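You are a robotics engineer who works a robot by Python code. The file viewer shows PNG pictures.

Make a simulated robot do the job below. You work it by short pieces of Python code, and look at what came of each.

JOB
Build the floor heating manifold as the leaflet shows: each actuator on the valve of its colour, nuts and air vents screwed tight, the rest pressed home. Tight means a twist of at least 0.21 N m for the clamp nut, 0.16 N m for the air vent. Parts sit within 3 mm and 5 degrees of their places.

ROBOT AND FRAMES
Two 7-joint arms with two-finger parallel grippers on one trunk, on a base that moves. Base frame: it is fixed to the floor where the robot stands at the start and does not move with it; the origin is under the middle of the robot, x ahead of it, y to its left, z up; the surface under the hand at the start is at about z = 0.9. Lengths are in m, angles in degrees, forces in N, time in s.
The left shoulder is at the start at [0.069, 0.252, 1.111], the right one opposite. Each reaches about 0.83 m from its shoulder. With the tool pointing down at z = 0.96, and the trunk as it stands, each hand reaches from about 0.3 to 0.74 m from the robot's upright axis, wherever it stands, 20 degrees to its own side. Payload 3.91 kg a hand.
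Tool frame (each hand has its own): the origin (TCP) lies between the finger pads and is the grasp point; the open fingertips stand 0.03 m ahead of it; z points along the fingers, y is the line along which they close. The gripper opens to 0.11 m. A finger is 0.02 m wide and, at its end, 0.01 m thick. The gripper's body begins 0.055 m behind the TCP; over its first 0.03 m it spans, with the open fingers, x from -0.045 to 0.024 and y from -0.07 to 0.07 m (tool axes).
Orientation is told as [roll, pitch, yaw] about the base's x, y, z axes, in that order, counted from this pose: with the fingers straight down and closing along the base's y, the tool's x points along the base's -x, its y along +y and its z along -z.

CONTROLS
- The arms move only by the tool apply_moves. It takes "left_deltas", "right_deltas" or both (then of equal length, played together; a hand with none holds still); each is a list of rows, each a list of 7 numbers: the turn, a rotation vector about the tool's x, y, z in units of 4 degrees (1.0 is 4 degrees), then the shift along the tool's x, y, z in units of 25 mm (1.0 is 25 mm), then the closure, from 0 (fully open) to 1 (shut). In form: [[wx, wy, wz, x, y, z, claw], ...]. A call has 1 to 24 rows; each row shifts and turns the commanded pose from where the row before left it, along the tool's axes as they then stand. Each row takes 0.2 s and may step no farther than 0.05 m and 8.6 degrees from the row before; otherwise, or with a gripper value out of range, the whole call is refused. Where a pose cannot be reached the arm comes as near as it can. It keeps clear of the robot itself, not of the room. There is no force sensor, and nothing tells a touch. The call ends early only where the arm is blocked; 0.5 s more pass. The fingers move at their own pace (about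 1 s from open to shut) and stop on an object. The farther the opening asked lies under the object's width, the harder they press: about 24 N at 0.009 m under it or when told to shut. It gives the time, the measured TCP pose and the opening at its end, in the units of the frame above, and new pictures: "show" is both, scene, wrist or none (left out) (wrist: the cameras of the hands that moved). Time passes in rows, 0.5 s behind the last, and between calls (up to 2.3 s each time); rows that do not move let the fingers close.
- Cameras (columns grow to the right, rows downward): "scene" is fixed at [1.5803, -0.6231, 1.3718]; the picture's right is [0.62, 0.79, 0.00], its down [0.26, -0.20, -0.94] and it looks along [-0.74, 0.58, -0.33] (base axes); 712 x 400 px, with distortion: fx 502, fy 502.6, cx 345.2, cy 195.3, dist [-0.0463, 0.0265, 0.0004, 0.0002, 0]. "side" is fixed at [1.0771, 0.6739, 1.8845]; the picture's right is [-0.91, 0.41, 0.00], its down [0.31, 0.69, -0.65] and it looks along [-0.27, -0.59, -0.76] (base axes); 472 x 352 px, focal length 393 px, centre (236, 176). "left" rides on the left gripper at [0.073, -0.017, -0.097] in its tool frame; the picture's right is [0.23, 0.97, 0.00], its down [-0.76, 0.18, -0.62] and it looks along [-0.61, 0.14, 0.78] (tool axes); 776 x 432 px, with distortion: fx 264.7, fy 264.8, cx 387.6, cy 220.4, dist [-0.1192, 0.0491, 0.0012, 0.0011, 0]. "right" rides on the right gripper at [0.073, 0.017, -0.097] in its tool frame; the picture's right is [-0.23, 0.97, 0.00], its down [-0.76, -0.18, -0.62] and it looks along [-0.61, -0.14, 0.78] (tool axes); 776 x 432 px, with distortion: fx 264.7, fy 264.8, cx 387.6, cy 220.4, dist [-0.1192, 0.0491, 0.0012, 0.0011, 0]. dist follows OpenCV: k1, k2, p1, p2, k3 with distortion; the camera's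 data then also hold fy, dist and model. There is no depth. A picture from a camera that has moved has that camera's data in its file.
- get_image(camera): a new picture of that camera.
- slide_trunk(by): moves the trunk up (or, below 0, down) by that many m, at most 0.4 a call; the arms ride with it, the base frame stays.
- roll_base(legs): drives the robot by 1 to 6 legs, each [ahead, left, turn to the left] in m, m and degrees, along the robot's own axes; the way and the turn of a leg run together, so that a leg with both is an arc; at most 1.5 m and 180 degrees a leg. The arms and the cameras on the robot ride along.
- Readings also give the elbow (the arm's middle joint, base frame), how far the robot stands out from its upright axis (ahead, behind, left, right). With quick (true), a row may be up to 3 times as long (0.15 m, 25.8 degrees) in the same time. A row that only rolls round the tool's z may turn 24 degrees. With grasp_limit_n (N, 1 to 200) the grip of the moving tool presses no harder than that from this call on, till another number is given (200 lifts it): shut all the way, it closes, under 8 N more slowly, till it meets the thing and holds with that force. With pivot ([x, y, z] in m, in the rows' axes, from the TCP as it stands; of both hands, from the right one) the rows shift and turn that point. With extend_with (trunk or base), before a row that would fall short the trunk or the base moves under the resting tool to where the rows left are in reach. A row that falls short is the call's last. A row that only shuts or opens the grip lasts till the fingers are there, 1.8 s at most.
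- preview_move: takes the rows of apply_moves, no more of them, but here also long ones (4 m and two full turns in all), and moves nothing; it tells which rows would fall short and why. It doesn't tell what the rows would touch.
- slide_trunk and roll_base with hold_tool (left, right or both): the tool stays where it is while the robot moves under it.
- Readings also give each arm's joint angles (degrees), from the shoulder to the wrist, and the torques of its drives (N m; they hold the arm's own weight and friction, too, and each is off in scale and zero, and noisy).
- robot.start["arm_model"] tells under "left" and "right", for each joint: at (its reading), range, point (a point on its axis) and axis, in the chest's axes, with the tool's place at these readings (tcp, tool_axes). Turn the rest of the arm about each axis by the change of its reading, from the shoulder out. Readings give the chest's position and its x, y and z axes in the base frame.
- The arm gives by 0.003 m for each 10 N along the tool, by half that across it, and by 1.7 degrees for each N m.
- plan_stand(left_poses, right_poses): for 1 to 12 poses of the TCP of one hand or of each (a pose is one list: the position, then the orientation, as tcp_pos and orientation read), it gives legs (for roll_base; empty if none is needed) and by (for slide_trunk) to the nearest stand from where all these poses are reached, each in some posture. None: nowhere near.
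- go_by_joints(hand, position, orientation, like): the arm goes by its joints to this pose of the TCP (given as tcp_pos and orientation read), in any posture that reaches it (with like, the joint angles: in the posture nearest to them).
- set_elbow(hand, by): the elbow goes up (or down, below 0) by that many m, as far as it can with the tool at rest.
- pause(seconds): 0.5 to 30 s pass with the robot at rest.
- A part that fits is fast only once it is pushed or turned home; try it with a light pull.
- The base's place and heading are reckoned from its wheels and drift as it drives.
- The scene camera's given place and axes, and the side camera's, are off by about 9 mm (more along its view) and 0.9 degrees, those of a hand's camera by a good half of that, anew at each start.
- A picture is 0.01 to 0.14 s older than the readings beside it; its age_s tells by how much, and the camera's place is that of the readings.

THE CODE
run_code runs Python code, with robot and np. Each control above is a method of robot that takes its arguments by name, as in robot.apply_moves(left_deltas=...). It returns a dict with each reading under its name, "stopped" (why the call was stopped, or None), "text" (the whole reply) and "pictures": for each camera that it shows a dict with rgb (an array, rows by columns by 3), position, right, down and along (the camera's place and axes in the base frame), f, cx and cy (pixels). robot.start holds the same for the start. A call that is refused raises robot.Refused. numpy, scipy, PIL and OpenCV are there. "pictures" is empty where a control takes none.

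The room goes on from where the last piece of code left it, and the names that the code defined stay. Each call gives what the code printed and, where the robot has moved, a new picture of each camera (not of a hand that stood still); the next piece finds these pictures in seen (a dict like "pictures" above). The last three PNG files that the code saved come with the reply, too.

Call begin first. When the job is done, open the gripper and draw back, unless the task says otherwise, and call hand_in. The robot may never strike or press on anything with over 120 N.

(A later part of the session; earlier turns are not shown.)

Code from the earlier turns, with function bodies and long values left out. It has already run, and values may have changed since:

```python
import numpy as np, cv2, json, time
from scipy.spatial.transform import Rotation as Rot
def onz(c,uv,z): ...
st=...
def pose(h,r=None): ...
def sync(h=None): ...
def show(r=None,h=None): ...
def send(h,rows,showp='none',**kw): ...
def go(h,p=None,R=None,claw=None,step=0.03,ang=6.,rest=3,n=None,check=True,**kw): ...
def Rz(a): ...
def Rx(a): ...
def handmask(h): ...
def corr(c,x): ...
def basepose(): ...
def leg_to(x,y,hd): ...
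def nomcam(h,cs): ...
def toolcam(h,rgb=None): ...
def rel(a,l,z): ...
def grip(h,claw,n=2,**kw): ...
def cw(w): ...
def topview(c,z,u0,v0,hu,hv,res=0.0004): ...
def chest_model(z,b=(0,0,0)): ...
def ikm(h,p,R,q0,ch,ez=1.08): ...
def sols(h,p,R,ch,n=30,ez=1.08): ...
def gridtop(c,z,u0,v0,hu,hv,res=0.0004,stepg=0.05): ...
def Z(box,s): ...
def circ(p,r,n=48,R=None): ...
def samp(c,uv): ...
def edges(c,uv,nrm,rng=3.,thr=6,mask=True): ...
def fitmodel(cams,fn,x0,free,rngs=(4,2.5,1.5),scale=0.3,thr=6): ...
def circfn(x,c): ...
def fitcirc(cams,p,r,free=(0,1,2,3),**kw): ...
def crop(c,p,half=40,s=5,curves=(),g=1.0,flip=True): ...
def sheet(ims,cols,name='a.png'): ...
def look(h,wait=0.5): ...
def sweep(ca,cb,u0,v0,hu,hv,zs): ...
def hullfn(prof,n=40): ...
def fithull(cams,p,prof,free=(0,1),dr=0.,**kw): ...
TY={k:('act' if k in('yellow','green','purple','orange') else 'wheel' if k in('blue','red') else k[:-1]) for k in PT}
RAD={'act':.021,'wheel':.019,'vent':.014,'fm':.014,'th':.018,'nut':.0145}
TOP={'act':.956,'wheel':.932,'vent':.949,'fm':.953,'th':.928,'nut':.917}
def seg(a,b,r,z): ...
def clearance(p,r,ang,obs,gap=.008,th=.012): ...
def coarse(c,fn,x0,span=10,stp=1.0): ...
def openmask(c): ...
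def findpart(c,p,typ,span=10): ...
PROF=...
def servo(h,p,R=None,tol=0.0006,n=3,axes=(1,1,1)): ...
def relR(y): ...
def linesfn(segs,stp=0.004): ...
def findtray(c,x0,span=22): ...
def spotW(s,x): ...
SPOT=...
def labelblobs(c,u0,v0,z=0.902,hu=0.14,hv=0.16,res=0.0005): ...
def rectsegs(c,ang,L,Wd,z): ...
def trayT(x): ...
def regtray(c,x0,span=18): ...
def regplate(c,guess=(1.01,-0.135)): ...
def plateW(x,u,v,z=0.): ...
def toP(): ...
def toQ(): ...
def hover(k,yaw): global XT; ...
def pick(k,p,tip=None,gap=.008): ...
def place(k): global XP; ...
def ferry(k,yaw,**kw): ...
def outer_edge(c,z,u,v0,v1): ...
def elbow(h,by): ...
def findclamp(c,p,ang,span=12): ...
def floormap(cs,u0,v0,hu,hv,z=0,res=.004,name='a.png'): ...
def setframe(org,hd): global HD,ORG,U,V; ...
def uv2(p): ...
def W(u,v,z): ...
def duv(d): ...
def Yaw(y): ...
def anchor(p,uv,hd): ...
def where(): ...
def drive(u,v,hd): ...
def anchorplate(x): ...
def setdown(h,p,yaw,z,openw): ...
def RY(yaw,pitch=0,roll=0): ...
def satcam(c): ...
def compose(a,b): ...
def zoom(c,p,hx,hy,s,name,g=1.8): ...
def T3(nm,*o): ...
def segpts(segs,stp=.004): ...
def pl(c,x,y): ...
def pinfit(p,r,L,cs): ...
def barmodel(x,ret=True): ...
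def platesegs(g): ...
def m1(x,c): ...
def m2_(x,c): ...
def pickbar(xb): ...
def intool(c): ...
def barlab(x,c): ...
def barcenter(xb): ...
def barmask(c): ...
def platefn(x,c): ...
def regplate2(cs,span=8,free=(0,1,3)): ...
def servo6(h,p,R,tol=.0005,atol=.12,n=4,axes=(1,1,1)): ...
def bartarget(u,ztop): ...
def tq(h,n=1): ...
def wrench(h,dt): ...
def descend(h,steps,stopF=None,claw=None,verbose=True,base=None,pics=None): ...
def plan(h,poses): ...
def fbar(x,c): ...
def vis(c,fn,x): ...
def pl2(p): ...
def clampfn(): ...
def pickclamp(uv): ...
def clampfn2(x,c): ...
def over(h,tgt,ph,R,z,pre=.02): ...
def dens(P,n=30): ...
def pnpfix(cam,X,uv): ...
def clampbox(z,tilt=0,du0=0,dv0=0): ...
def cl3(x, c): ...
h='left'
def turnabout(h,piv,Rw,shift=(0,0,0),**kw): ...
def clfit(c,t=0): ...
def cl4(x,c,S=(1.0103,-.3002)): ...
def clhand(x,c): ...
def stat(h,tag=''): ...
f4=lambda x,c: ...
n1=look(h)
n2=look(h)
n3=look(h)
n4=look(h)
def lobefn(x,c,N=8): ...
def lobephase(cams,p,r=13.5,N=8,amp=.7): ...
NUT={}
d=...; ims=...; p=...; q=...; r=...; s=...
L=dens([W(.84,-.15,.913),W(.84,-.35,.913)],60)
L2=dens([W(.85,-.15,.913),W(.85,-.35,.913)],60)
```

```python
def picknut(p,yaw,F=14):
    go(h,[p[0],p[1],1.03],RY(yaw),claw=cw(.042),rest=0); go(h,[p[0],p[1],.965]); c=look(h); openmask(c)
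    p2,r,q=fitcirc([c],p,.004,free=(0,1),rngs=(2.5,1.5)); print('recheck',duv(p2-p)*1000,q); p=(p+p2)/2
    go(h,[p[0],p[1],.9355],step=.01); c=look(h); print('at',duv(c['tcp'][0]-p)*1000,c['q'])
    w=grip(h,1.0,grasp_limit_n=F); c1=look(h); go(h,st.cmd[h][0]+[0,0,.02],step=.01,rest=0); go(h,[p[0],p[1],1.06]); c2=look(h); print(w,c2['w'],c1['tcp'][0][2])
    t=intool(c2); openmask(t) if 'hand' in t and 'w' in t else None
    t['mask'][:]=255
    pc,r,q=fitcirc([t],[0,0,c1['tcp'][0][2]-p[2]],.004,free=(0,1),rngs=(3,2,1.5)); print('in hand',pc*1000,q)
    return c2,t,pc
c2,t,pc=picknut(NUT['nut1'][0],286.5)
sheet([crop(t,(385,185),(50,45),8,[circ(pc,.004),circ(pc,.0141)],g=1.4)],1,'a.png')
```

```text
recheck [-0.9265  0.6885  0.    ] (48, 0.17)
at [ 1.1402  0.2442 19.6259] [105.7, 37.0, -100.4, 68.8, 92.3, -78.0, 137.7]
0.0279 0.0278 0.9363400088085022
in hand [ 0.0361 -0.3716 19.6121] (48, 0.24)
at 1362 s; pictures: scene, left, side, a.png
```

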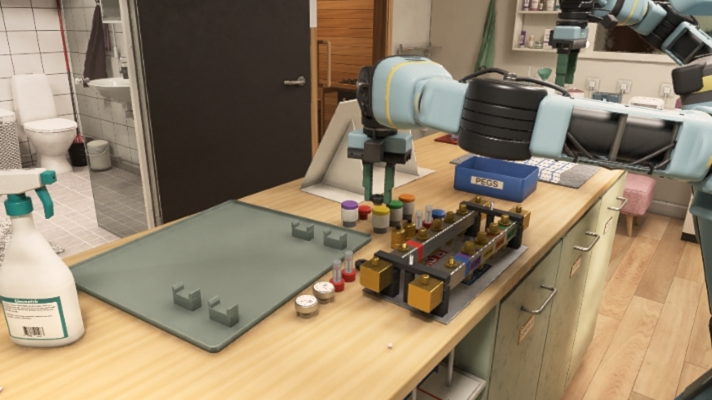

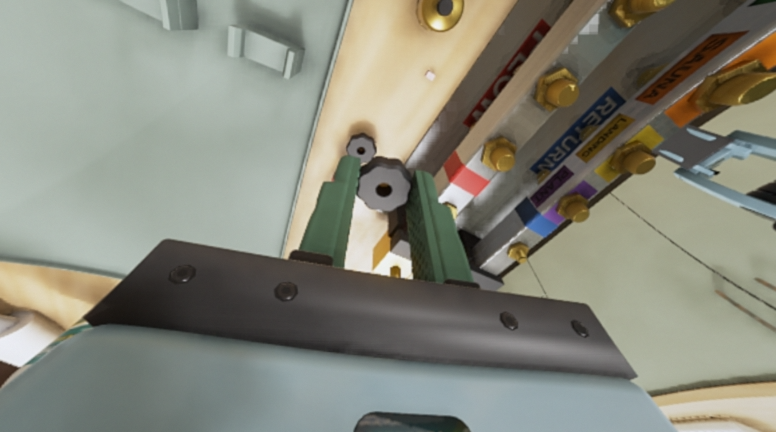

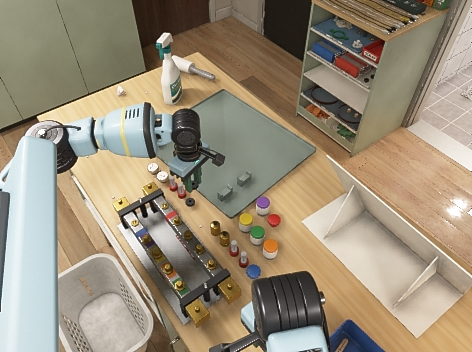

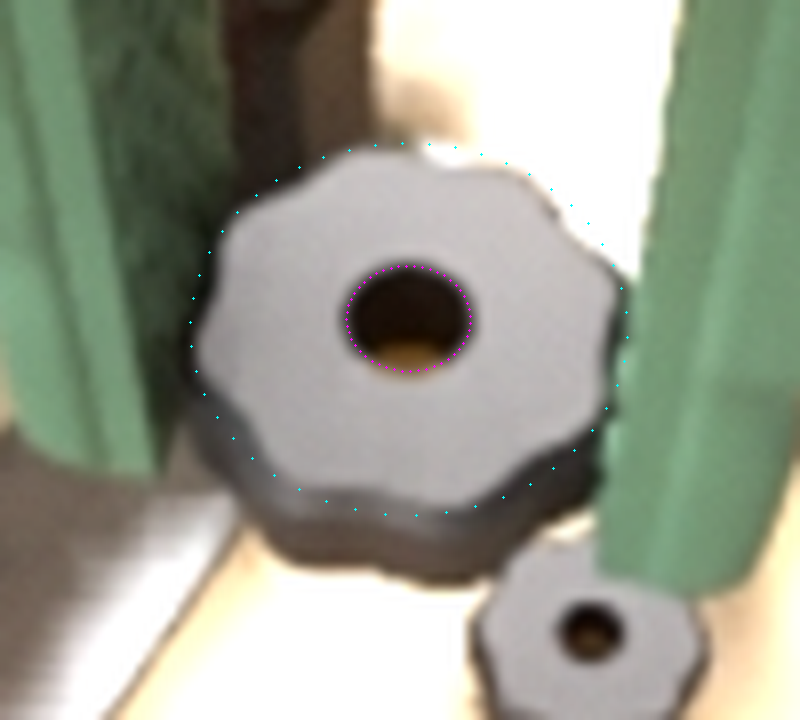

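```python
def sight(tgt,ph,R,zs,fit,verbose=True):
    """come down through the TCP heights zs; fit(c,tgt)->(point,q); shifts the command so that the held point ph lies over the target"""
    tgt=np.array(tgt,float); p=tgt-R@np.array([ph[0],ph[1],0]); p[2]=zs[0]+.015; go(h,p,R,rest=0,step=.03,ang=8); out=[]; offs=[]
    for z in zs:
        p=st.cmd[h][0].copy(); p[2]=z; go(h,p,step=.006,check=False,rest=1); c=look(h); openmask(c); T,q=fit(c,tgt)
        hp=c['tcp'][0]+c['tcp'][1]@np.array(ph); e=T-hp; e[2]=0; offs.append(st.cmd[h][0]+e)
        if verbose: print('z',z,'tgt',np.round(duv(T-tgt)*1000,2),q,'err',np.round(duv(e)[:2]*1000,2),'rot',np.round(duv(np.degrees(Rot.from_matrix(c['tcp'][1]@R.T).as_rotvec())),2),'q7',c['q'][6])
        out.append((c,T)); m=np.mean(offs,0); p=st.cmd[h][0].copy(); p[:2]=m[:2]; go(h,p,check=False,rest=0)
    return out
SR=(1.0101,-.3002)
def fitstud(c,t):
    c['mask'][:]=255; p,r,q=fitcirc([c],t,.004,free=(0,1),rngs=(2.5,1.5)); return p,q
go(h,W(*SR,1.09),RY(290))
o=sight(W(*SR,.99),(pc[0],pc[1],.036),RY(290),[1.075,1.068,1.062],fitstud)
sheet([crop(c,T,40,6,[circ(T,.004)],g=1.2) for c,T in o],3,'a.png')
```

```text
z 1.075 tgt [-0.19  0.46  0.  ] (38, 0.75) err [-0.76  1.81] rot [-0.    0.3  -0.01] q7 145.9
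z 1.068 tgt [-1.    0.57  0.  ] (35, 0.29) err [0.4 0.1] rot [-0.02  0.35 -0.07] q7 145.9
z 1.062 tgt [-0.59 -1.18  0.  ] (42, 0.22) err [-1.74 -3.  ] rot [-0.04  0.3  -0.05] q7 146.3
at 1370 s; pictures: scene, left, side, a.png
```

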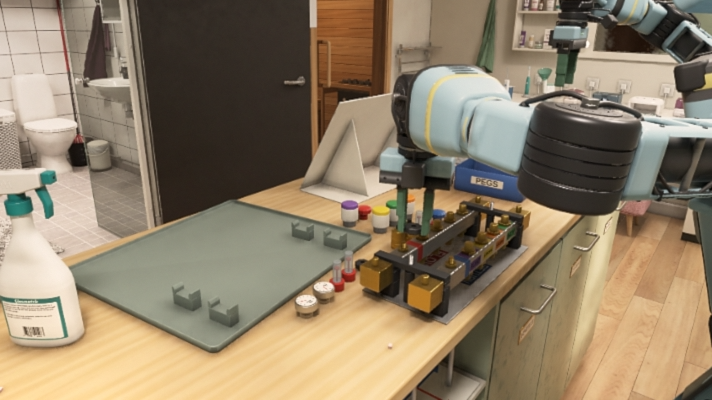

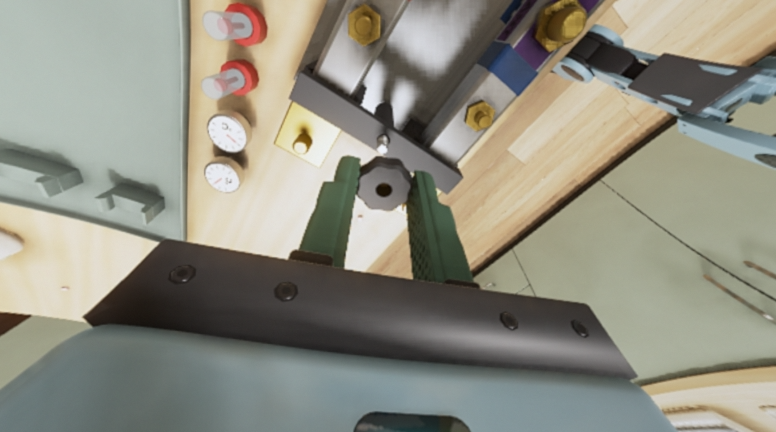

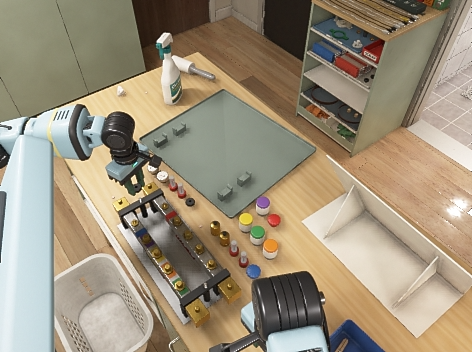

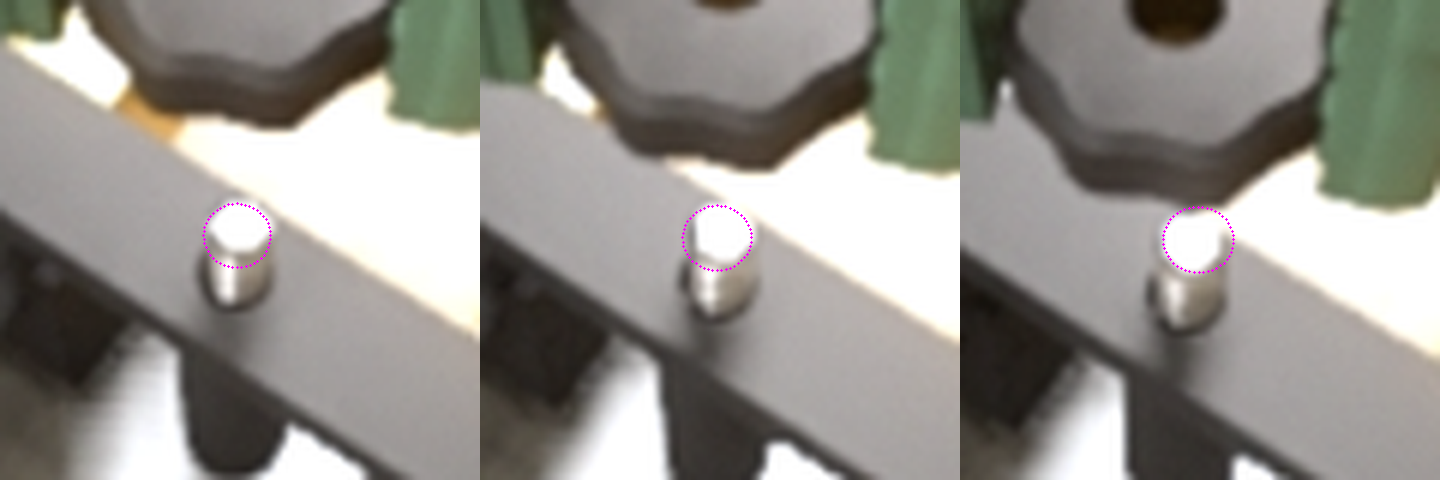

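```python
def approach(tgt,ph,R,zend,n=5,dz=.004,verbose=True):
    tgt=np.array(tgt,float); ph=np.array(ph,float); p=tgt-R@ph; p[2]=zend+n*dz+.006
    go(h,p,R,rest=0,step=.03,ang=8); offs=[]; rots=[]; Rc=R; T=[]
    for i in range(n+1):
        p=st.cmd[h][0].copy(); p[2]=zend+(n-i)*dz; go(h,p,Rc,step=.006,check=False,rest=0); c=look(h); T.append(tq(h))
        hp=c['tcp'][0]+c['tcp'][1]@ph; cp=st.cmd[h][0]+st.cmd[h][1]@ph; offs.append(hp-cp); rots.append(Rot.from_matrix(c['tcp'][1]@st.cmd[h][1].T).as_rotvec())
        if i==1:
            rv=np.mean(rots,0); rv[2]=0; Rc=Rot.from_rotvec(-rv).as_matrix()@R
        if i>=1 and i<n:
            m=np.mean(offs,0); p=tgt-m-Rc@ph; p[2]=st.cmd[h][0][2]; go(h,p,Rc,check=False,rest=0)
        if verbose: print('z %.1f'%(c['tcp'][0][2]*1000),'err',np.round(duv(hp-tgt)[:2]*1000,2),'off',np.round(duv(offs[-1])*1000,2),'rot',np.round(duv(np.degrees(Rot.from_matrix(c['tcp'][1]@R.T).as_rotvec())),2))
    st.t0=np.mean(T[-3:],0); st.e0=np.mean(offs[-3:],0); st.off=np.mean(offs,0); return c
SR=(1.0100,-.3004); SL=(1.0106,.0292)
c=approach(W(*SR,.99),(0,0,.036),RY(290),1.029)
o=descend(h,[.0015]*6,stopF=5,base=st.t0); c=o[-1][0]
sheet([crop(c,(385,170),(70,60),6,[],g=1.2)],1,'a.png')
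```

```text
z 1050.2 err [ 0.71 -0.01] off [ 0.71 -0.01  1.23] rot [-0.04  0.32 -0.04]
z 1045.8 err [ 1.37 -0.26] off [ 1.37 -0.26  0.77] rot [ 0.    0.33 -0.03]
z 1042.6 err [0.24 0.27] off [1.28 0.13 1.63] rot [ 0.3  -0.08  0.01]
z 1037.6 err [-0.34 -0.43] off [ 0.78 -0.48  0.64] rot [ 0.34 -0.11 -0.01]
z 1033.4 err [-0.92 -1.56] off [ 0.11 -1.71  0.44] rot [ 0.29 -0.09 -0.03]
z 1029.5 err [ 0.91 -1.06] off [ 1.76 -1.52  0.53] rot [ 0.32 -0.07  0.02]
cmd 1027.5 z 1027.3 uv [   0.1 -166.1] defl [ 0.3  0.1 -0.7] F [-0.5  0.2 -0.6] t7 -0.19 w 0.0278
cmd 1026.0 z 1026.7 uv [  -0.6 -166.2] defl [-0.4  0.   0.1] F [-0.2  0.4  0.4] t7 -0.18 w 0.0278
cmd 1024.5 z 1025.1 uv [   1.2 -164.8] defl [1.3 1.4 0. ] F [-0.3  0.1 -0.6] t7 -0.19 w 0.0278
cmd 1023.0 z 1023.9 uv [   0.2 -165.7] defl [0.3 0.5 0.4] F [-0.5 -0.1 -1.2] t7 -0.10 w 0.0278
cmd 1021.5 z 1021.3 uv [   0.7 -165.9] defl [ 0.8  0.3 -0.7] F [-0.4 -0.5 -1.5] t7 -0.15 w 0.0278
cmd 1020.0 z 1020.4 uv [   0.6 -165.4] defl [ 0.8  0.7 -0.2] F [-0.2 -0.1 -0.6] t7 -0.23 w 0.0278
at 1385 s; pictures: scene, left, side, a.png
```

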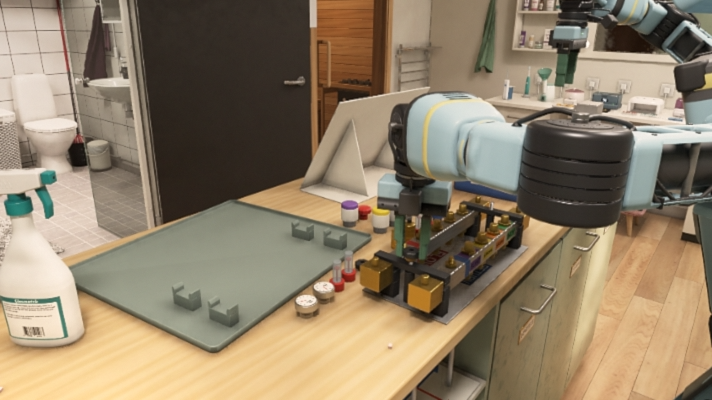

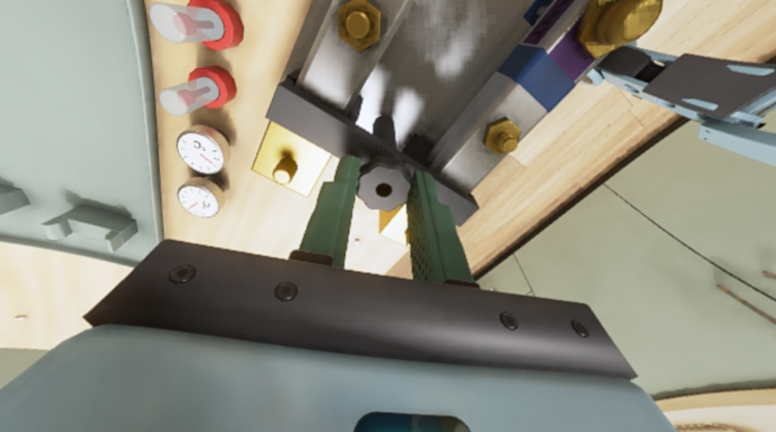

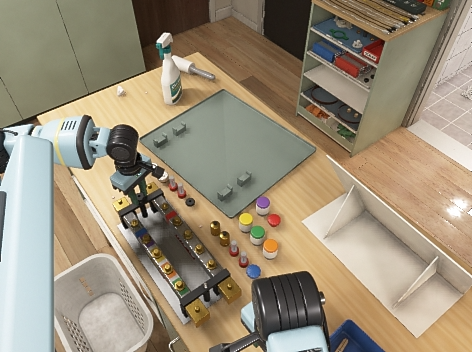

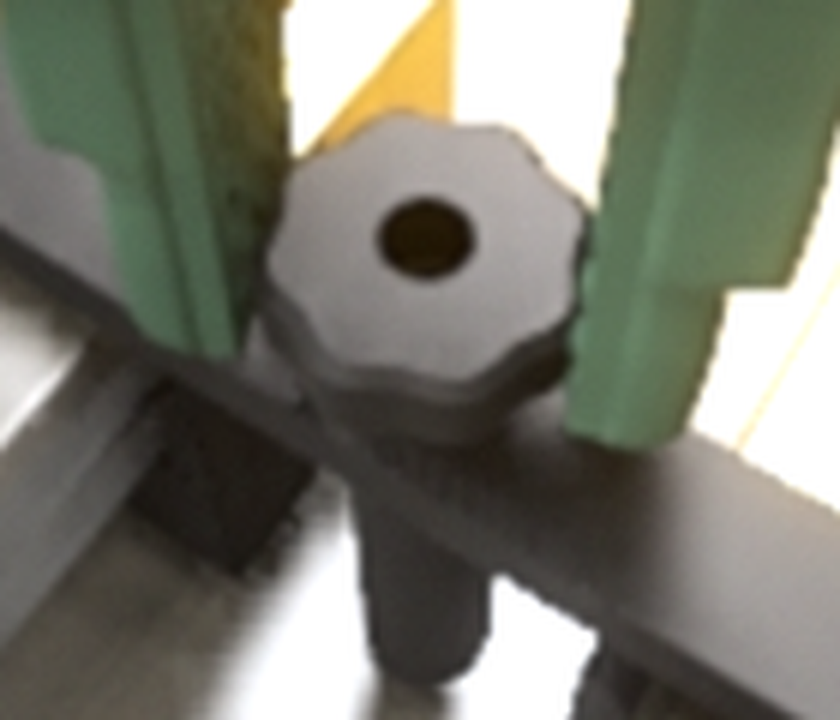

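```python
o=descend(h,[.001]*12,stopF=4,base=st.t0); c=o[-1][0]
def nutin(c,z=None):
    t=intool(c); t['mask'][:]=255
    p,r,q=fitcirc([t],st.pc,.004,free=(1,2),rngs=(3,2,1.5)); x,q2=lobephase([t],p,r=13.5); return np.round(p*1000,2),q[1],round(x[4]%45,1),q2[1]
st.pc=pc; print(nutin(c2),nutin(c))
sheet([crop(c,(385,170),(70,60),6,[],g=1.2)],1,'a.png')
```

```text
cmd 1019.0 z 1018.6 uv [   0.3 -164.9] defl [ 0.5  1.3 -0.9] F [-0.2  0.1  0.2] t7 -0.16 w 0.0278
cmd 1018.0 z 1017.7 uv [  -0.2 -166.5] defl [-0.  -0.3 -0.8] F [-0.1  0.2  0.1] t7 -0.21 w 0.0276
cmd 1017.0 z 1016.5 uv [  -0.7 -165.9] defl [-0.5  0.3 -1. ] F [ 0.4  0.7 -0.8] t7 -0.18 w 0.0273
cmd 1016.0 z 1016.5 uv [  -0.8 -165.9] defl [-0.7  0.3  0. ] F [2.  1.7 2.3] t7 -0.20 w 0.0273
cmd 1015.0 z 1016.5 uv [  -0.9 -165.9] defl [-0.7  0.3  0.9] F [2.2 1.3 2.1] t7 -0.23 w 0.0273
cmd 1014.0 z 1016.3 uv [  -0.7 -165.9] defl [-0.6  0.3  1.7] F [-0.6  1.6  4.6] t7 -0.18 w 0.0273
(array([ 0.04, -0.38, 19.56]), 0.22, np.float64(18.4), 0.22) (array([ 0.04, -0.31, 20.13]), 0.26, np.float64(20.9), 0.26)
at 1390 s; pictures: scene, left, side, a.png
```

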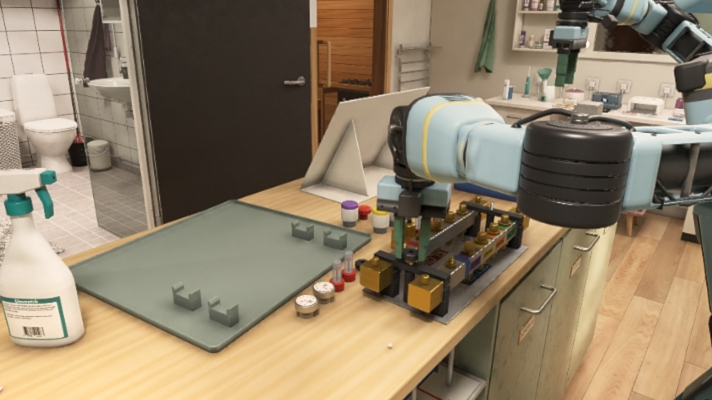

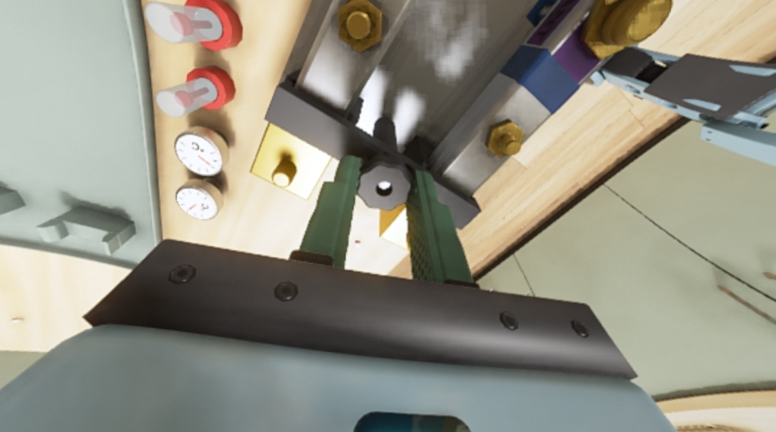

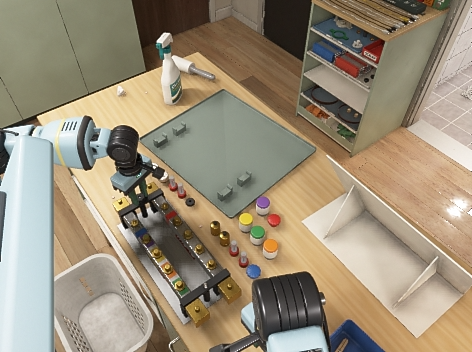

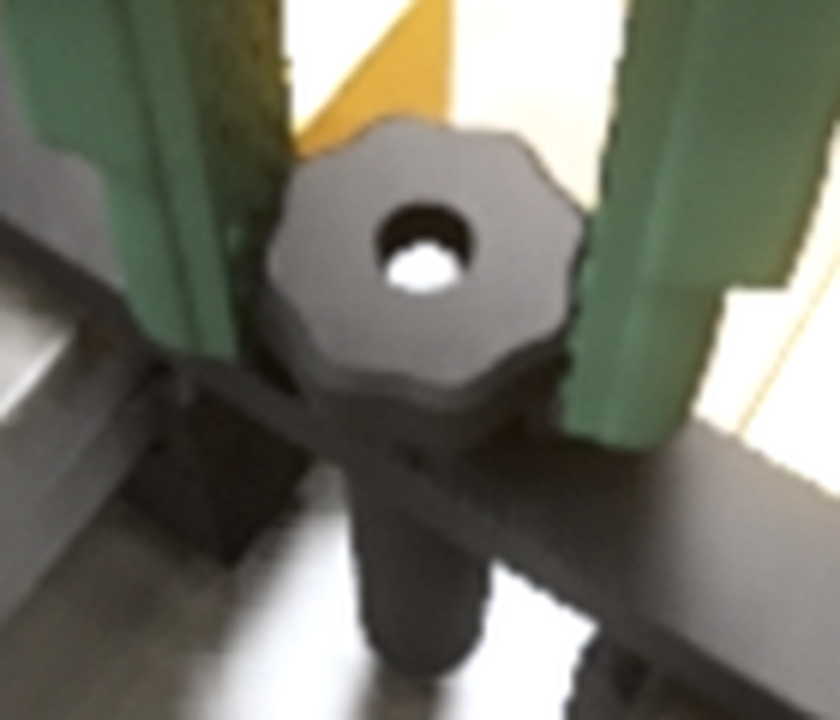

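```python
def yawof(R): 
    x=R[:,0]; return (np.degrees(np.arctan2(x[1],x[0]))-HD+180)%360
def spin(d,dz=0,rest=0,ang=8):
    """turn clockwise (seen from above) by d degrees about the tool's axis"""
    p,R=st.cmd[h]; Rn=R@Rz(d); n=max(1,int(np.ceil(abs(d)/ang)))
    return go(h,p+[0,0,dz],Rn,check=False,rest=rest,n=n)
def rep(tag='',nut=True):
    t1=st.r[h+'_joint torques'][6]; c=look(h); t=tq(h); F=wrench(h,t-st.t0); rv=duv(np.degrees(Rot.from_matrix(c['tcp'][1]@st.cmd[h][1].T).as_rotvec()))
    print(tag,'yaw %.1f'%yawof(st.cmd[h][1]),'q7',c['q'][6],'cmd %.1f z %.1f'%(st.cmd[h][0][2]*1000,c['tcp'][0][2]*1000),'defl',np.round(duv(c['tcp'][0]-st.cmd[h][0])*1000,1),'rot',np.round(rv,2),'F',np.round(F,1),'t7 %.2f %.2f'%(t1,t[6]),'w',c['w'],nutin(c)[::2] if nut else '')
    return c,F,(t1+t[6])/2,rv
LOG=[]
for i in range(4):
    spin(30); LOG.append(rep())
```

```text
yaw 260.0 q7 115.8 cmd 1014.0 z 1016.2 defl [-0.  -1.1  2.2] rot [ 0.17 -0.1   0.22] F [1.9 0.7 3.7] t7 -0.20 -0.25 w 0.0273 (array([ 0.04, -0.33, 20.05]), np.float64(21.1))
 yaw 230.0 q7 86.2 cmd 1014.0 z 1015.9 defl [ 0.5 -0.6  1.9] rot [-0.08  0.28  0.24] F [0.9 0.  4.1] t7 -0.28 -0.16 w 0.0273 (array([ 0.04, -0.34, 19.97]), np.float64(19.2))
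 yaw 200.0 q7 56.4 cmd 1014.0 z 1016.1 defl [ 0.2 -0.9  2.1] rot [0.04 0.7  0.32] F [-2.9  0.2  3.7] t7 -0.22 -0.17 w 0.0273 (array([ 0.04, -0.6 , 19.87]), np.float64(20.9))
 yaw 170.0 q7 26.1 cmd 1014.0 z 1016.4 defl [ 0.4 -1.5  2.4] rot [0.16 0.44 0.41] F [-1.2  1.6  3.5] t7 -0.25 -0.25 w 0.0273 (array([ 0.04, -0.45, 20.65]), np.float64(19.5))
at 1397 s; pictures: scene, left, side
```

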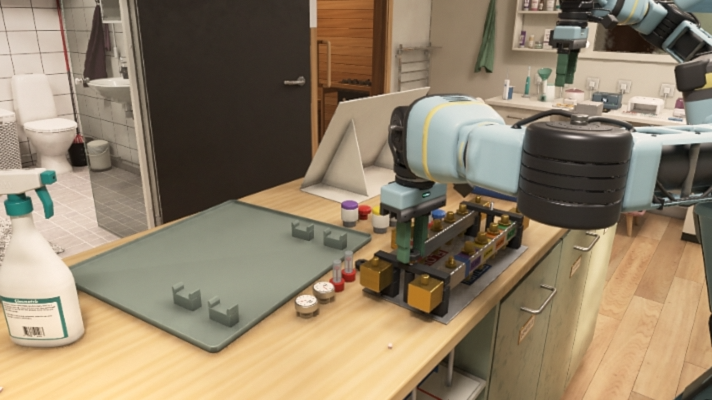

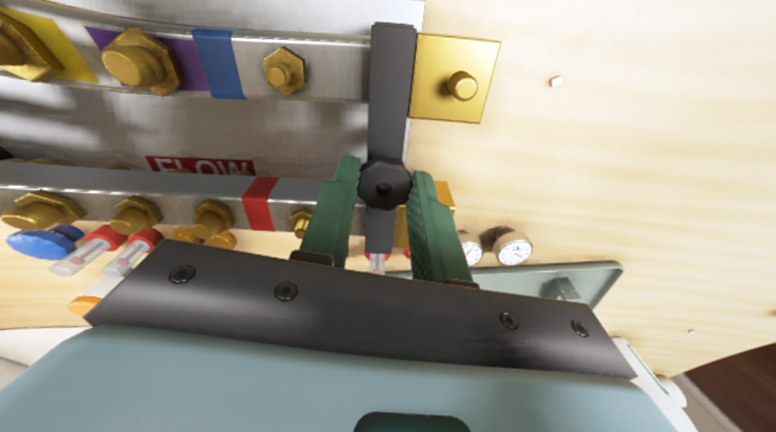

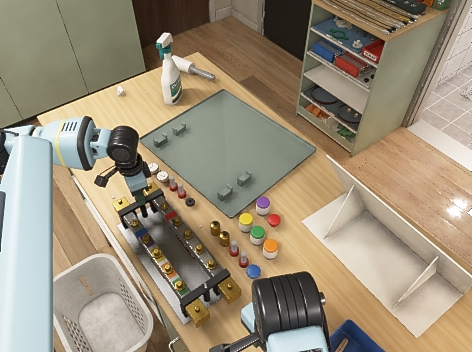

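```python
for i in range(6):
    spin(30); LOG.append(rep()); 
    if LOG[-1][2]<-.45 or LOG[-1][3][2]>.9: break
```

```text
yaw 140.0 q7 -3.9 cmd 1014.0 z 1015.8 defl [ 0.6 -1.   1.8] rot [-0.02  0.18  0.16] F [ 0.4 -0.3  4. ] t7 -0.16 -0.22 w 0.0273 (array([ 0.04, -0.33, 19.85]), np.float64(0.7))
 yaw 110.0 q7 -33.9 cmd 1014.0 z 1016.0 defl [ 0.5 -1.   2. ] rot [0.01 0.22 0.08] F [-1.3  1.5  4.8] t7 -0.27 -0.19 w 0.0273 (array([ 0.04, -0.3 , 19.85]), np.float64(22.0))
 yaw 80.0 q7 -63.7 cmd 1014.0 z 1015.5 defl [ 0.5 -0.1  1.5] rot [-0.17  0.24  0.18] F [ 0.5 -0.2  4. ] t7 -0.25 -0.25 w 0.0273 (array([ 0.04, -0.34, 19.96]), np.float64(20.5))
 yaw 50.0 q7 -93.7 cmd 1014.0 z 1015.3 defl [0.8 0.2 1.3] rot [-0.12  0.17  0.11] F [ 0.4 -0.1  3.8] t7 -0.27 -0.25 w 0.0273 (array([ 0.04, -0.38, 20.  ]), np.float64(22.0))
 yaw 20.0 q7 -123.8 cmd 1014.0 z 1016.1 defl [0.7 0.3 2.1] rot [0.02 0.36 0.06] F [-0.6 -0.4  2.3] t7 -0.25 -0.14 w 0.0273 (array([ 0.04, -0.41, 19.96]), np.float64(21.2))
 yaw 350.0 q7 -153.6 cmd 1014.0 z 1015.5 defl [ 0.8 -0.3  1.5] rot [-0.08  0.34  0.21] F [-0.  -0.8  5.3] t7 -0.23 -0.17 w 0.0273 (array([ 0.04, -0.26, 20.1 ]), np.float64(16.3))
at 1407 s; pictures: scene, left, side
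```

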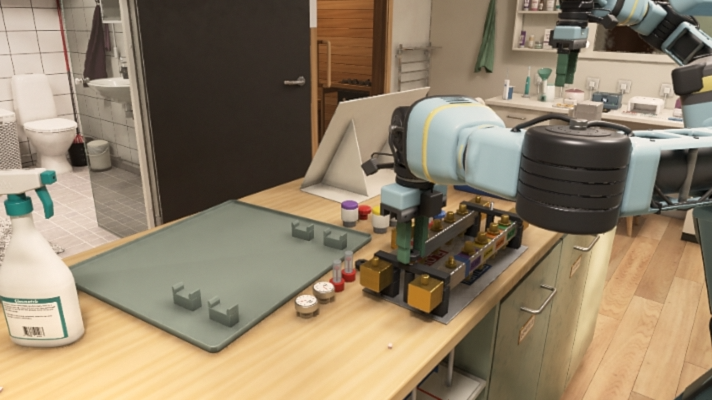

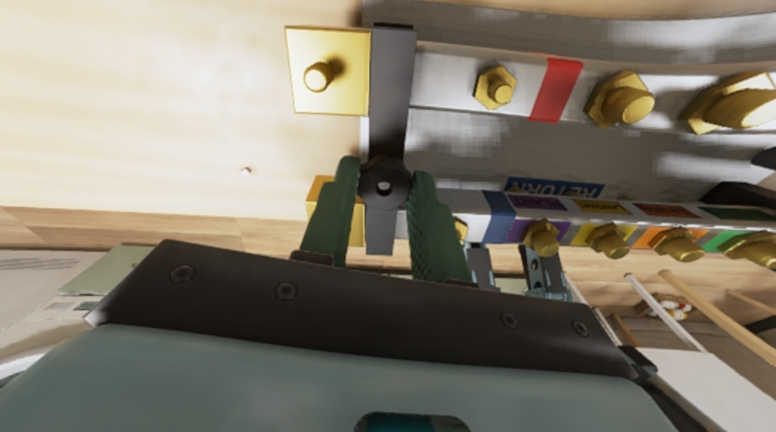

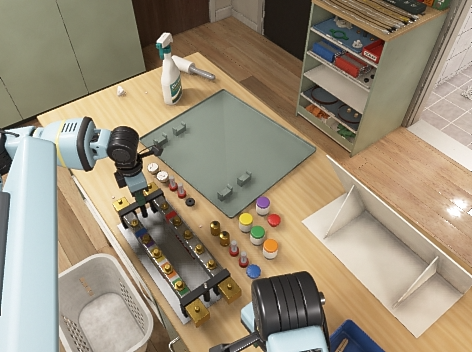

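```python
spin(15); rep()
go(h,st.cmd[h][0]+[0,0,.002],check=False,rest=0); rep('pull'); go(h,st.cmd[h][0]+[0,0,.002],check=False,rest=0); rep('pull')
go(h,st.cmd[h][0]-[0,0,.003],check=False,rest=0); rep('back')
def rewind(d,w=.042):
    grip(h,cw(w)); spin(-d,ang=22,rest=1)
rewind(315); c=look(h); print(c['q'],c['w'])
openmask(c); p,r,q=fitcirc([c],W(*SR,.9955),.004,free=(0,1),rngs=(3,2,1.5)); print(uv2(p),q)
sheet([crop(c,(385,170),(70,60),6,[circ(p,.004)],g=1.2)],1,'a.png')
```

```text
yaw 335.0 q7 -168.7 cmd 1014.0 z 1015.7 defl [ 1.1 -0.8  1.7] rot [-0.01  0.3   0.25] F [-0.6 -0.2  3.2] t7 -0.22 -0.26 w 0.0273 (array([ 0.04, -0.35, 20.09]), np.float64(26.9))
pull yaw 335.0 q7 -168.6 cmd 1016.0 z 1015.7 defl [ 1.1 -0.7 -0.3] rot [0.   0.28 0.28] F [-0.3  0.8 -3.2] t7 -0.14 -0.15 w 0.0273 (array([ 0.04, -0.34, 20.09]), np.float64(26.6))
pull yaw 335.0 q7 -168.6 cmd 1018.0 z 1015.7 defl [ 1.2 -0.8 -2.3] rot [0.01 0.23 0.28] F [ 0.3  0.9 -5.8] t7 -0.14 -0.12 w 0.0273 (array([ 0.04, -0.24, 20.09]), np.float64(20.9))
back yaw 335.0 q7 -168.5 cmd 1015.0 z 1016.0 defl [ 1.1 -0.8  1. ] rot [0.03 0.36 0.36] F [-2.6 -2.2 -0.9] t7 -0.13 -0.21 w 0.0273 (array([ 0.04, -0.22, 20.15]), np.float64(31.3))
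[119.3, 67.1, -103.8, 107.8, 90.3, -85.8, -172.4] 0.0432
[ 1.0088 -0.3006] (47, 0.41)
at 1416 s; pictures: scene, left, side, a.png
```

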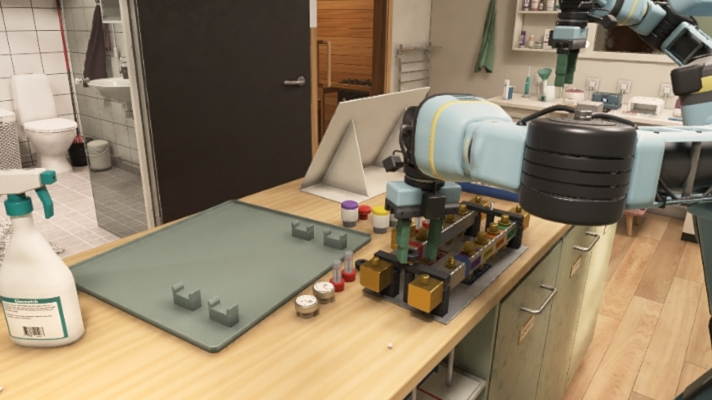

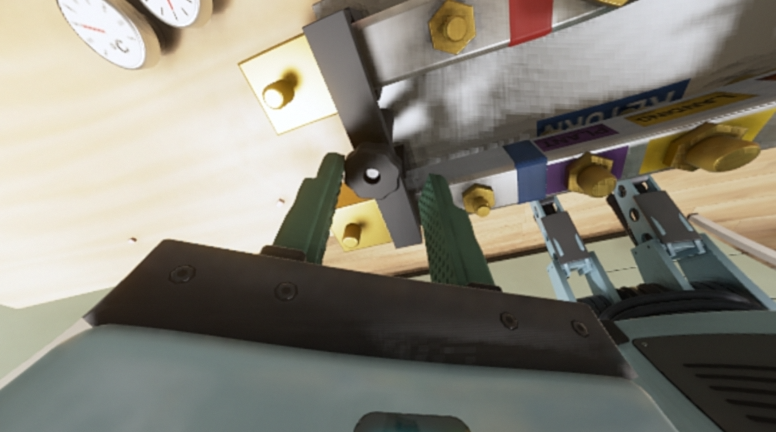

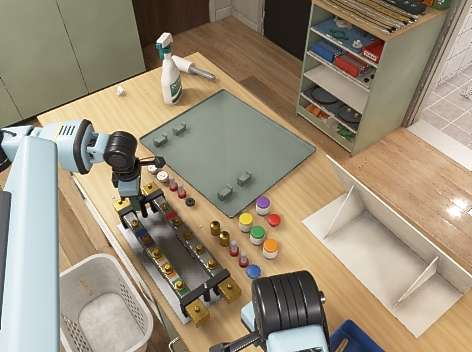

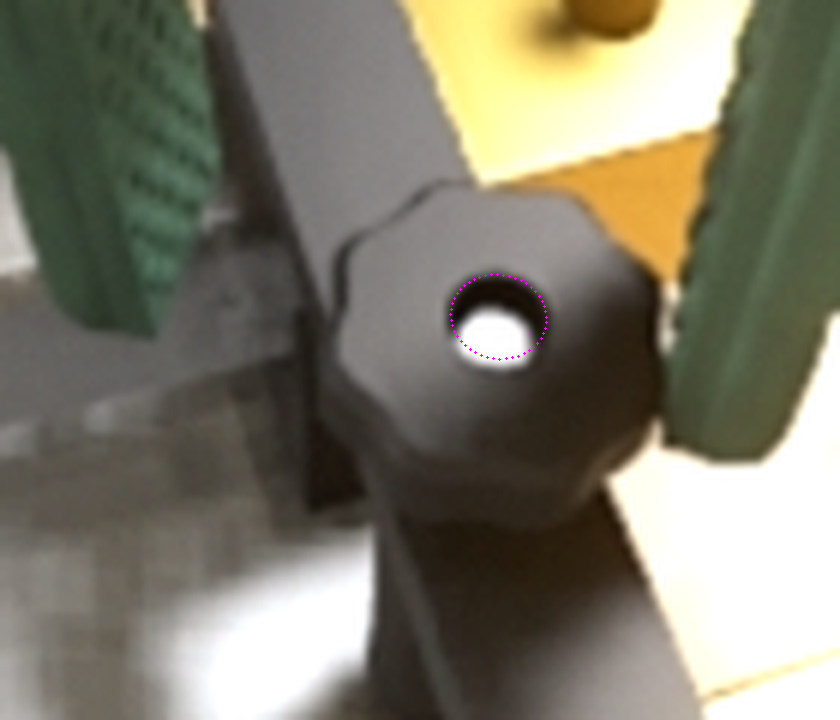

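```python
show(h='left'); print(duv(c['tcp'][0]-W(*SR,1.0155))*1000, yawof(c['tcp'][1]), c['tcp'][1][:,2]); print(st.r['text'][:1500])
```

```text
left pos [1.1573, -0.0371, 1.0143] ori [-2.5, -0.3, -12.9] w 0.0432 q [119.3, 67.1, -103.8, 107.8, 90.3, -85.8, -172.4] elb [1.4569, -0.1074, 1.2301]
[ 8.5131  4.1678 -0.7043] 328.1148102746971 [-0.0039 -0.0448 -0.999 ]
t: 1415.6
left_tcp_pos: [1.1573, -0.0371, 1.0143]
left_orientation: [-2.5, -0.3, -12.9]
left_gripper_width: 0.0432
left_joint angles: [119.3, 67.1, -103.8, 107.8, 90.3, -85.8, -172.4]
left_joint torques: [12.19, -2.98, 6.85, 2.66, 1.17, -0.11, -0.19]
left_elbow: [1.4569, -0.1074, 1.2301]
right_tcp_pos: [0.9923, 0.5364, 1.2498]
right_orientation: [-0.1, -0.1, -161.2]
right_gripper_width: 0.0598
right_joint angles: [142.7, 44.6, -93.2, 104.0, 119.0, -103.9, 63.3]
right_joint torques: [9.68, -3.31, 4.81, -3.02, 0.01, 0.1, -0.15]
right_elbow: [1.0628, 0.822, 1.3471]
trunk travel left (down, up): [-0.464, 0.05]
robot x, y, heading: [1.4564, 0.4757, -160.2]
stands out: [0.547, 0.28, 0.619, 0.531]
chest position: [1.434, 0.4669, 1.2131]
chest axes: [[-0.8927, -0.3203, -0.3172], [0.3378, -0.9412, -0.0004], [-0.2984, -0.1075, 0.9484]]
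at 1416 s; pictures: none, as the robot has not moved
```

```python
r=send(h,[[0,0,-20/4,0,0,-.4,cw(.06)],[0,0,0,0,0,-.8,cw(.06)],[0,0,0,0,0,0,cw(.06)],[0,0,0,0,0,0,cw(.06)]]); sync(h); show(h='left'); print(yawof(st.cmd[h][1]),duv(st.cmd[h][0]-W(*SR,1.0155))*1000)
def spin(d,dz=0,rest=0,ang=8):
    """turn clockwise (seen from above) by d degrees about the tool's axis"""
    q7=st.r[h+'_joint angles'][6]; assert abs(q7-d)<169, ('wrist range',q7,d)
    p,R=st.cmd[h]; n=max(1,int(np.ceil(abs(d)/ang)))
    r=send(h,[[0,0,float(d/n/4),0,0,float(-dz/n/.025),st.claw[h]]]*n+[[0,0,0,0,0,0,st.claw[h]]]*rest)
    if r.get('stopped'): sync(h)
    else: st.cmd[h]=(p-dz*R[:,2],R@Rz(d))
    return r
spin(-(290+360-yawof(st.cmd[h][1])),ang=22,rest=2); show(h='left'); print(yawof(pose(h)[1]))
```

```text
Traceback (most recent call last):
  File "code121", line 1, in <module>
    r=send(h,[[0,0,-20/4,0,0,-.4,cw(.06)],[0,0,0,0,0,-.8,cw(.06)],[0,0,0,0,0,0,cw(.06)],[0,0,0,0,0,0,cw(.06)]]); sync(h); show(h='left'); print(yawof(st.cmd[h][1]),duv(st.cmd[h][0]-W(*SR,1.0155))*1000)
Refused: row 1 steps farther than a row can; nothing moved
at 1416 s; pictures: scene, side
```

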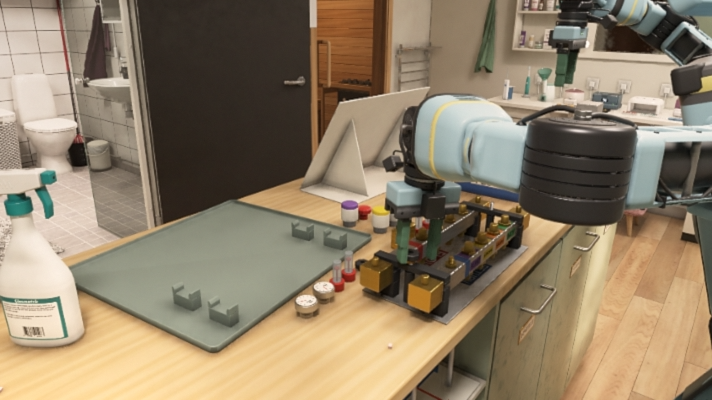

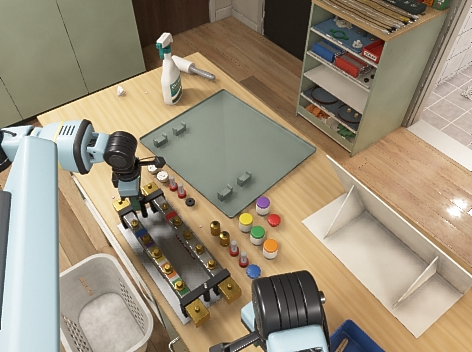

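```python
k=cw(.06)
r=send(h,[[0,0,0,0,0,0,k],[0,0,-8/4,0,0,-.3,k],[0,0,-8/4,0,0,-.5,k],[0,0,-8/4,0,0,-.5,k],[0,0,0,0,0,0,k],[0,0,0,0,0,0,k]]); sync(h); show(h='left'); print(yawof(st.cmd[h][1]),duv(st.cmd[h][0]-W(*SR,1.0155))*1000)
def spin(d,dz=0,rest=0,ang=8):
    """turn clockwise (seen from above) by d degrees about the tool's axis"""
    q7=st.r[h+'_joint angles'][6]; assert abs(q7-d)<169, ('wrist range',q7,d)
    p,R=st.cmd[h]; n=max(1,int(np.ceil(abs(d)/ang)))
    r=send(h,[[0,0,float(d/n/4),0,0,float(-dz/n/.025),st.claw[h]]]*n+[[0,0,0,0,0,0,st.claw[h]]]*rest)
    if r.get('stopped'): sync(h)
    else: st.cmd[h]=(p-dz*R[:,2],R@Rz(d))
    return r
spin(-(290+360-yawof(st.cmd[h][1])),ang=22,rest=2); show(h='left'); print(yawof(pose(h)[1]))
```

```text
left pos [1.1601, -0.0331, 1.0474] ori [-2.3, 0.5, 10.9] w 0.0598 q [122.0, 66.9, -102.2, 108.0, 93.0, -89.6, -148.2] elb [1.4567, -0.1064, 1.2393]
351.9817123746277 [13.0769  7.9496 31.9   ]
left pos [1.1588, -0.0324, 1.047] ori [-1.4, -1.8, -51.0] w 0.0598 q [125.4, 66.5, -105.9, 108.1, 94.1, -88.5, 149.9] elb [1.4529, -0.1056, 1.2456]
290.0817123746277
at 1421 s; pictures: scene, left, side
```

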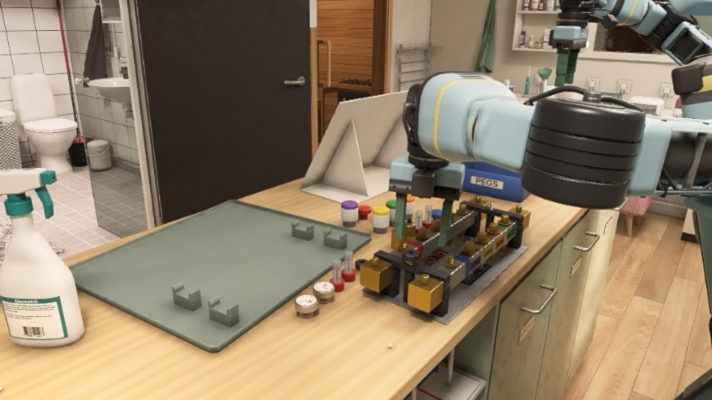

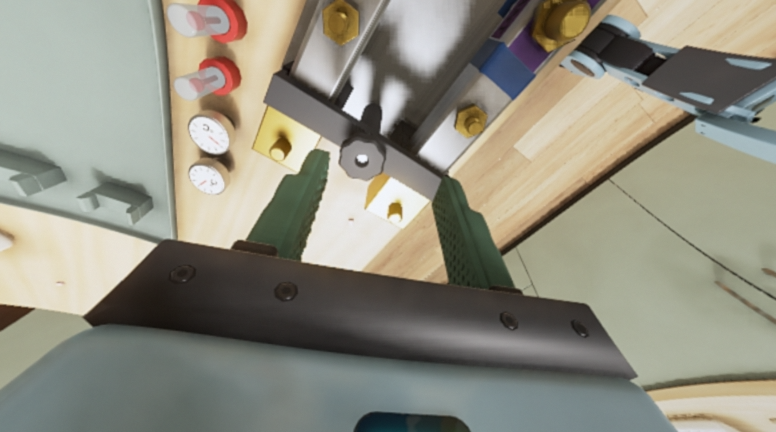

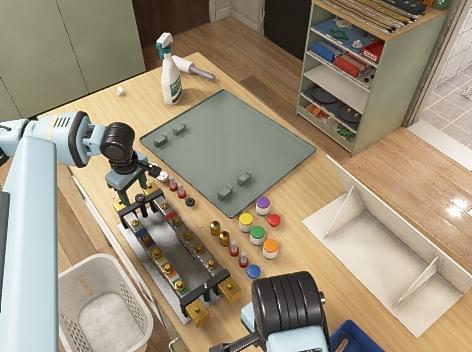

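```python
go(h,W(*SR,1.045),RY(290),claw=cw(.042))
c=approach(W(*SR,.9955),(0,0,.02),RY(290),1.0155,n=4,verbose=False); openmask(c)
p,r,q=fitcirc([c],W(*SR,.9955),.004,free=(0,1),rngs=(3,2,1.5)); print(uv2(p),q,st.off)
def stroke(total=315,step=45,pitch=.001,lim=-.40,nut=True,press=.0012):
    c=look(h); done=0
    go(h,st.cmd[h][0]-[0,0,press],check=False,rest=0)
    while done<total-1e-6:
        spin(step,dz=-pitch*step/360); done+=step; L=rep(nut=nut); LOG.append(L)
        if L[2]<lim or L[3][2]>.8: print('resistance'); return True
    go(h,st.cmd[h][0]+[0,0,press],check=False,rest=0); return False
print(grip(h,1.0,grasp_limit_n=14)); rep('gripped')
tight=stroke()
```

```text
[ 1.01  -0.301] (48, 0.41) [-0.001  -0.0002  0.0015]
0.0273
gripped yaw 290.0 q7 145.8 cmd 1015.5 z 1017.2 defl [-0.6 -0.   1.7] rot [-0.02 -0.04 -0.02] F [ 0.3  0.1 -0.1] t7 -0.25 -0.21 w 0.0273 (array([ 0.04, -0.29, 20.6 ]), np.float64(20.9))
 yaw 245.0 q7 100.5 cmd 1014.2 z 1017.1 defl [-0.9 -0.4  2.9] rot [-0.23  0.06 -0.22] F [ 1.9 -1.8  3.5] t7 -0.14 -0.18 w 0.0273 (array([ 0.04, -0.3 , 20.64]), np.float64(20.6))
 yaw 200.0 q7 55.8 cmd 1014.1 z 1016.4 defl [-1.  -0.1  2.3] rot [-0.37  0.04 -0.15] F [ 1.8 -1.9  5.5] t7 -0.28 -0.22 w 0.0273 (array([ 0.04, -0.36, 20.36]), np.float64(22.1))
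 yaw 155.0 q7 10.6 cmd 1013.9 z 1016.3 defl [-0.9  0.1  2.4] rot [-0.16  0.24 -0.28] F [-0.5 -0.1  3.4] t7 -0.23 -0.17 w 0.0273 (array([ 0.04, -0.34, 20.54]), np.float64(23.1))
 yaw 110.0 q7 -34.5 cmd 1013.8 z 1016.2 defl [-1.9 -0.4  2.4] rot [-0.11  0.2  -0.38] F [-0.4 -0.3  4.2] t7 -0.21 -0.17 w 0.0273 (array([ 0.04, -0.3 , 20.5 ]), np.float64(21.2))
 yaw 65.0 q7 -79.6 cmd 1013.7 z 1015.6 defl [-1.7  0.2  1.9] rot [-0.13 -0.13 -0.44] F [1.4 1.8 0.1] t7 -0.29 -0.25 w 0.0273 (array([ 0.04, -0.3 , 20.61]), np.float64(22.3))
 yaw 20.0 q7 -124.4 cmd 1013.6 z 1015.0 defl [-1.8  0.5  1.5] rot [-0.15 -0.05 -0.36] F [-0.3 -0.5  3.9] t7 -0.22 -0.24 w 0.0273 (array([ 0.04, -0.27, 20.43]), np.float64(23.1))
Traceback (most recent call last):
  File "code123", line 12, in <module>
    tight=stroke()
  File "code123", line 8, in stroke
    spin(step,dz=-pitch*step/360); done+=step; L=rep(nut=nut); LOG.append(L)
    ~~~~^^^^^^^^^^^^^^^^^^^^^^^^^
  File "code122", line 5, in spin
    q7=st.r[h+'_joint angles'][6]; assert abs(q7-d)<169, ('wrist range',q7,d)
                                          ^^^^^^^^^^^^^
AssertionError: ('wrist range', -124.4, 45)
at 1444 s; pictures: scene, left, side
```

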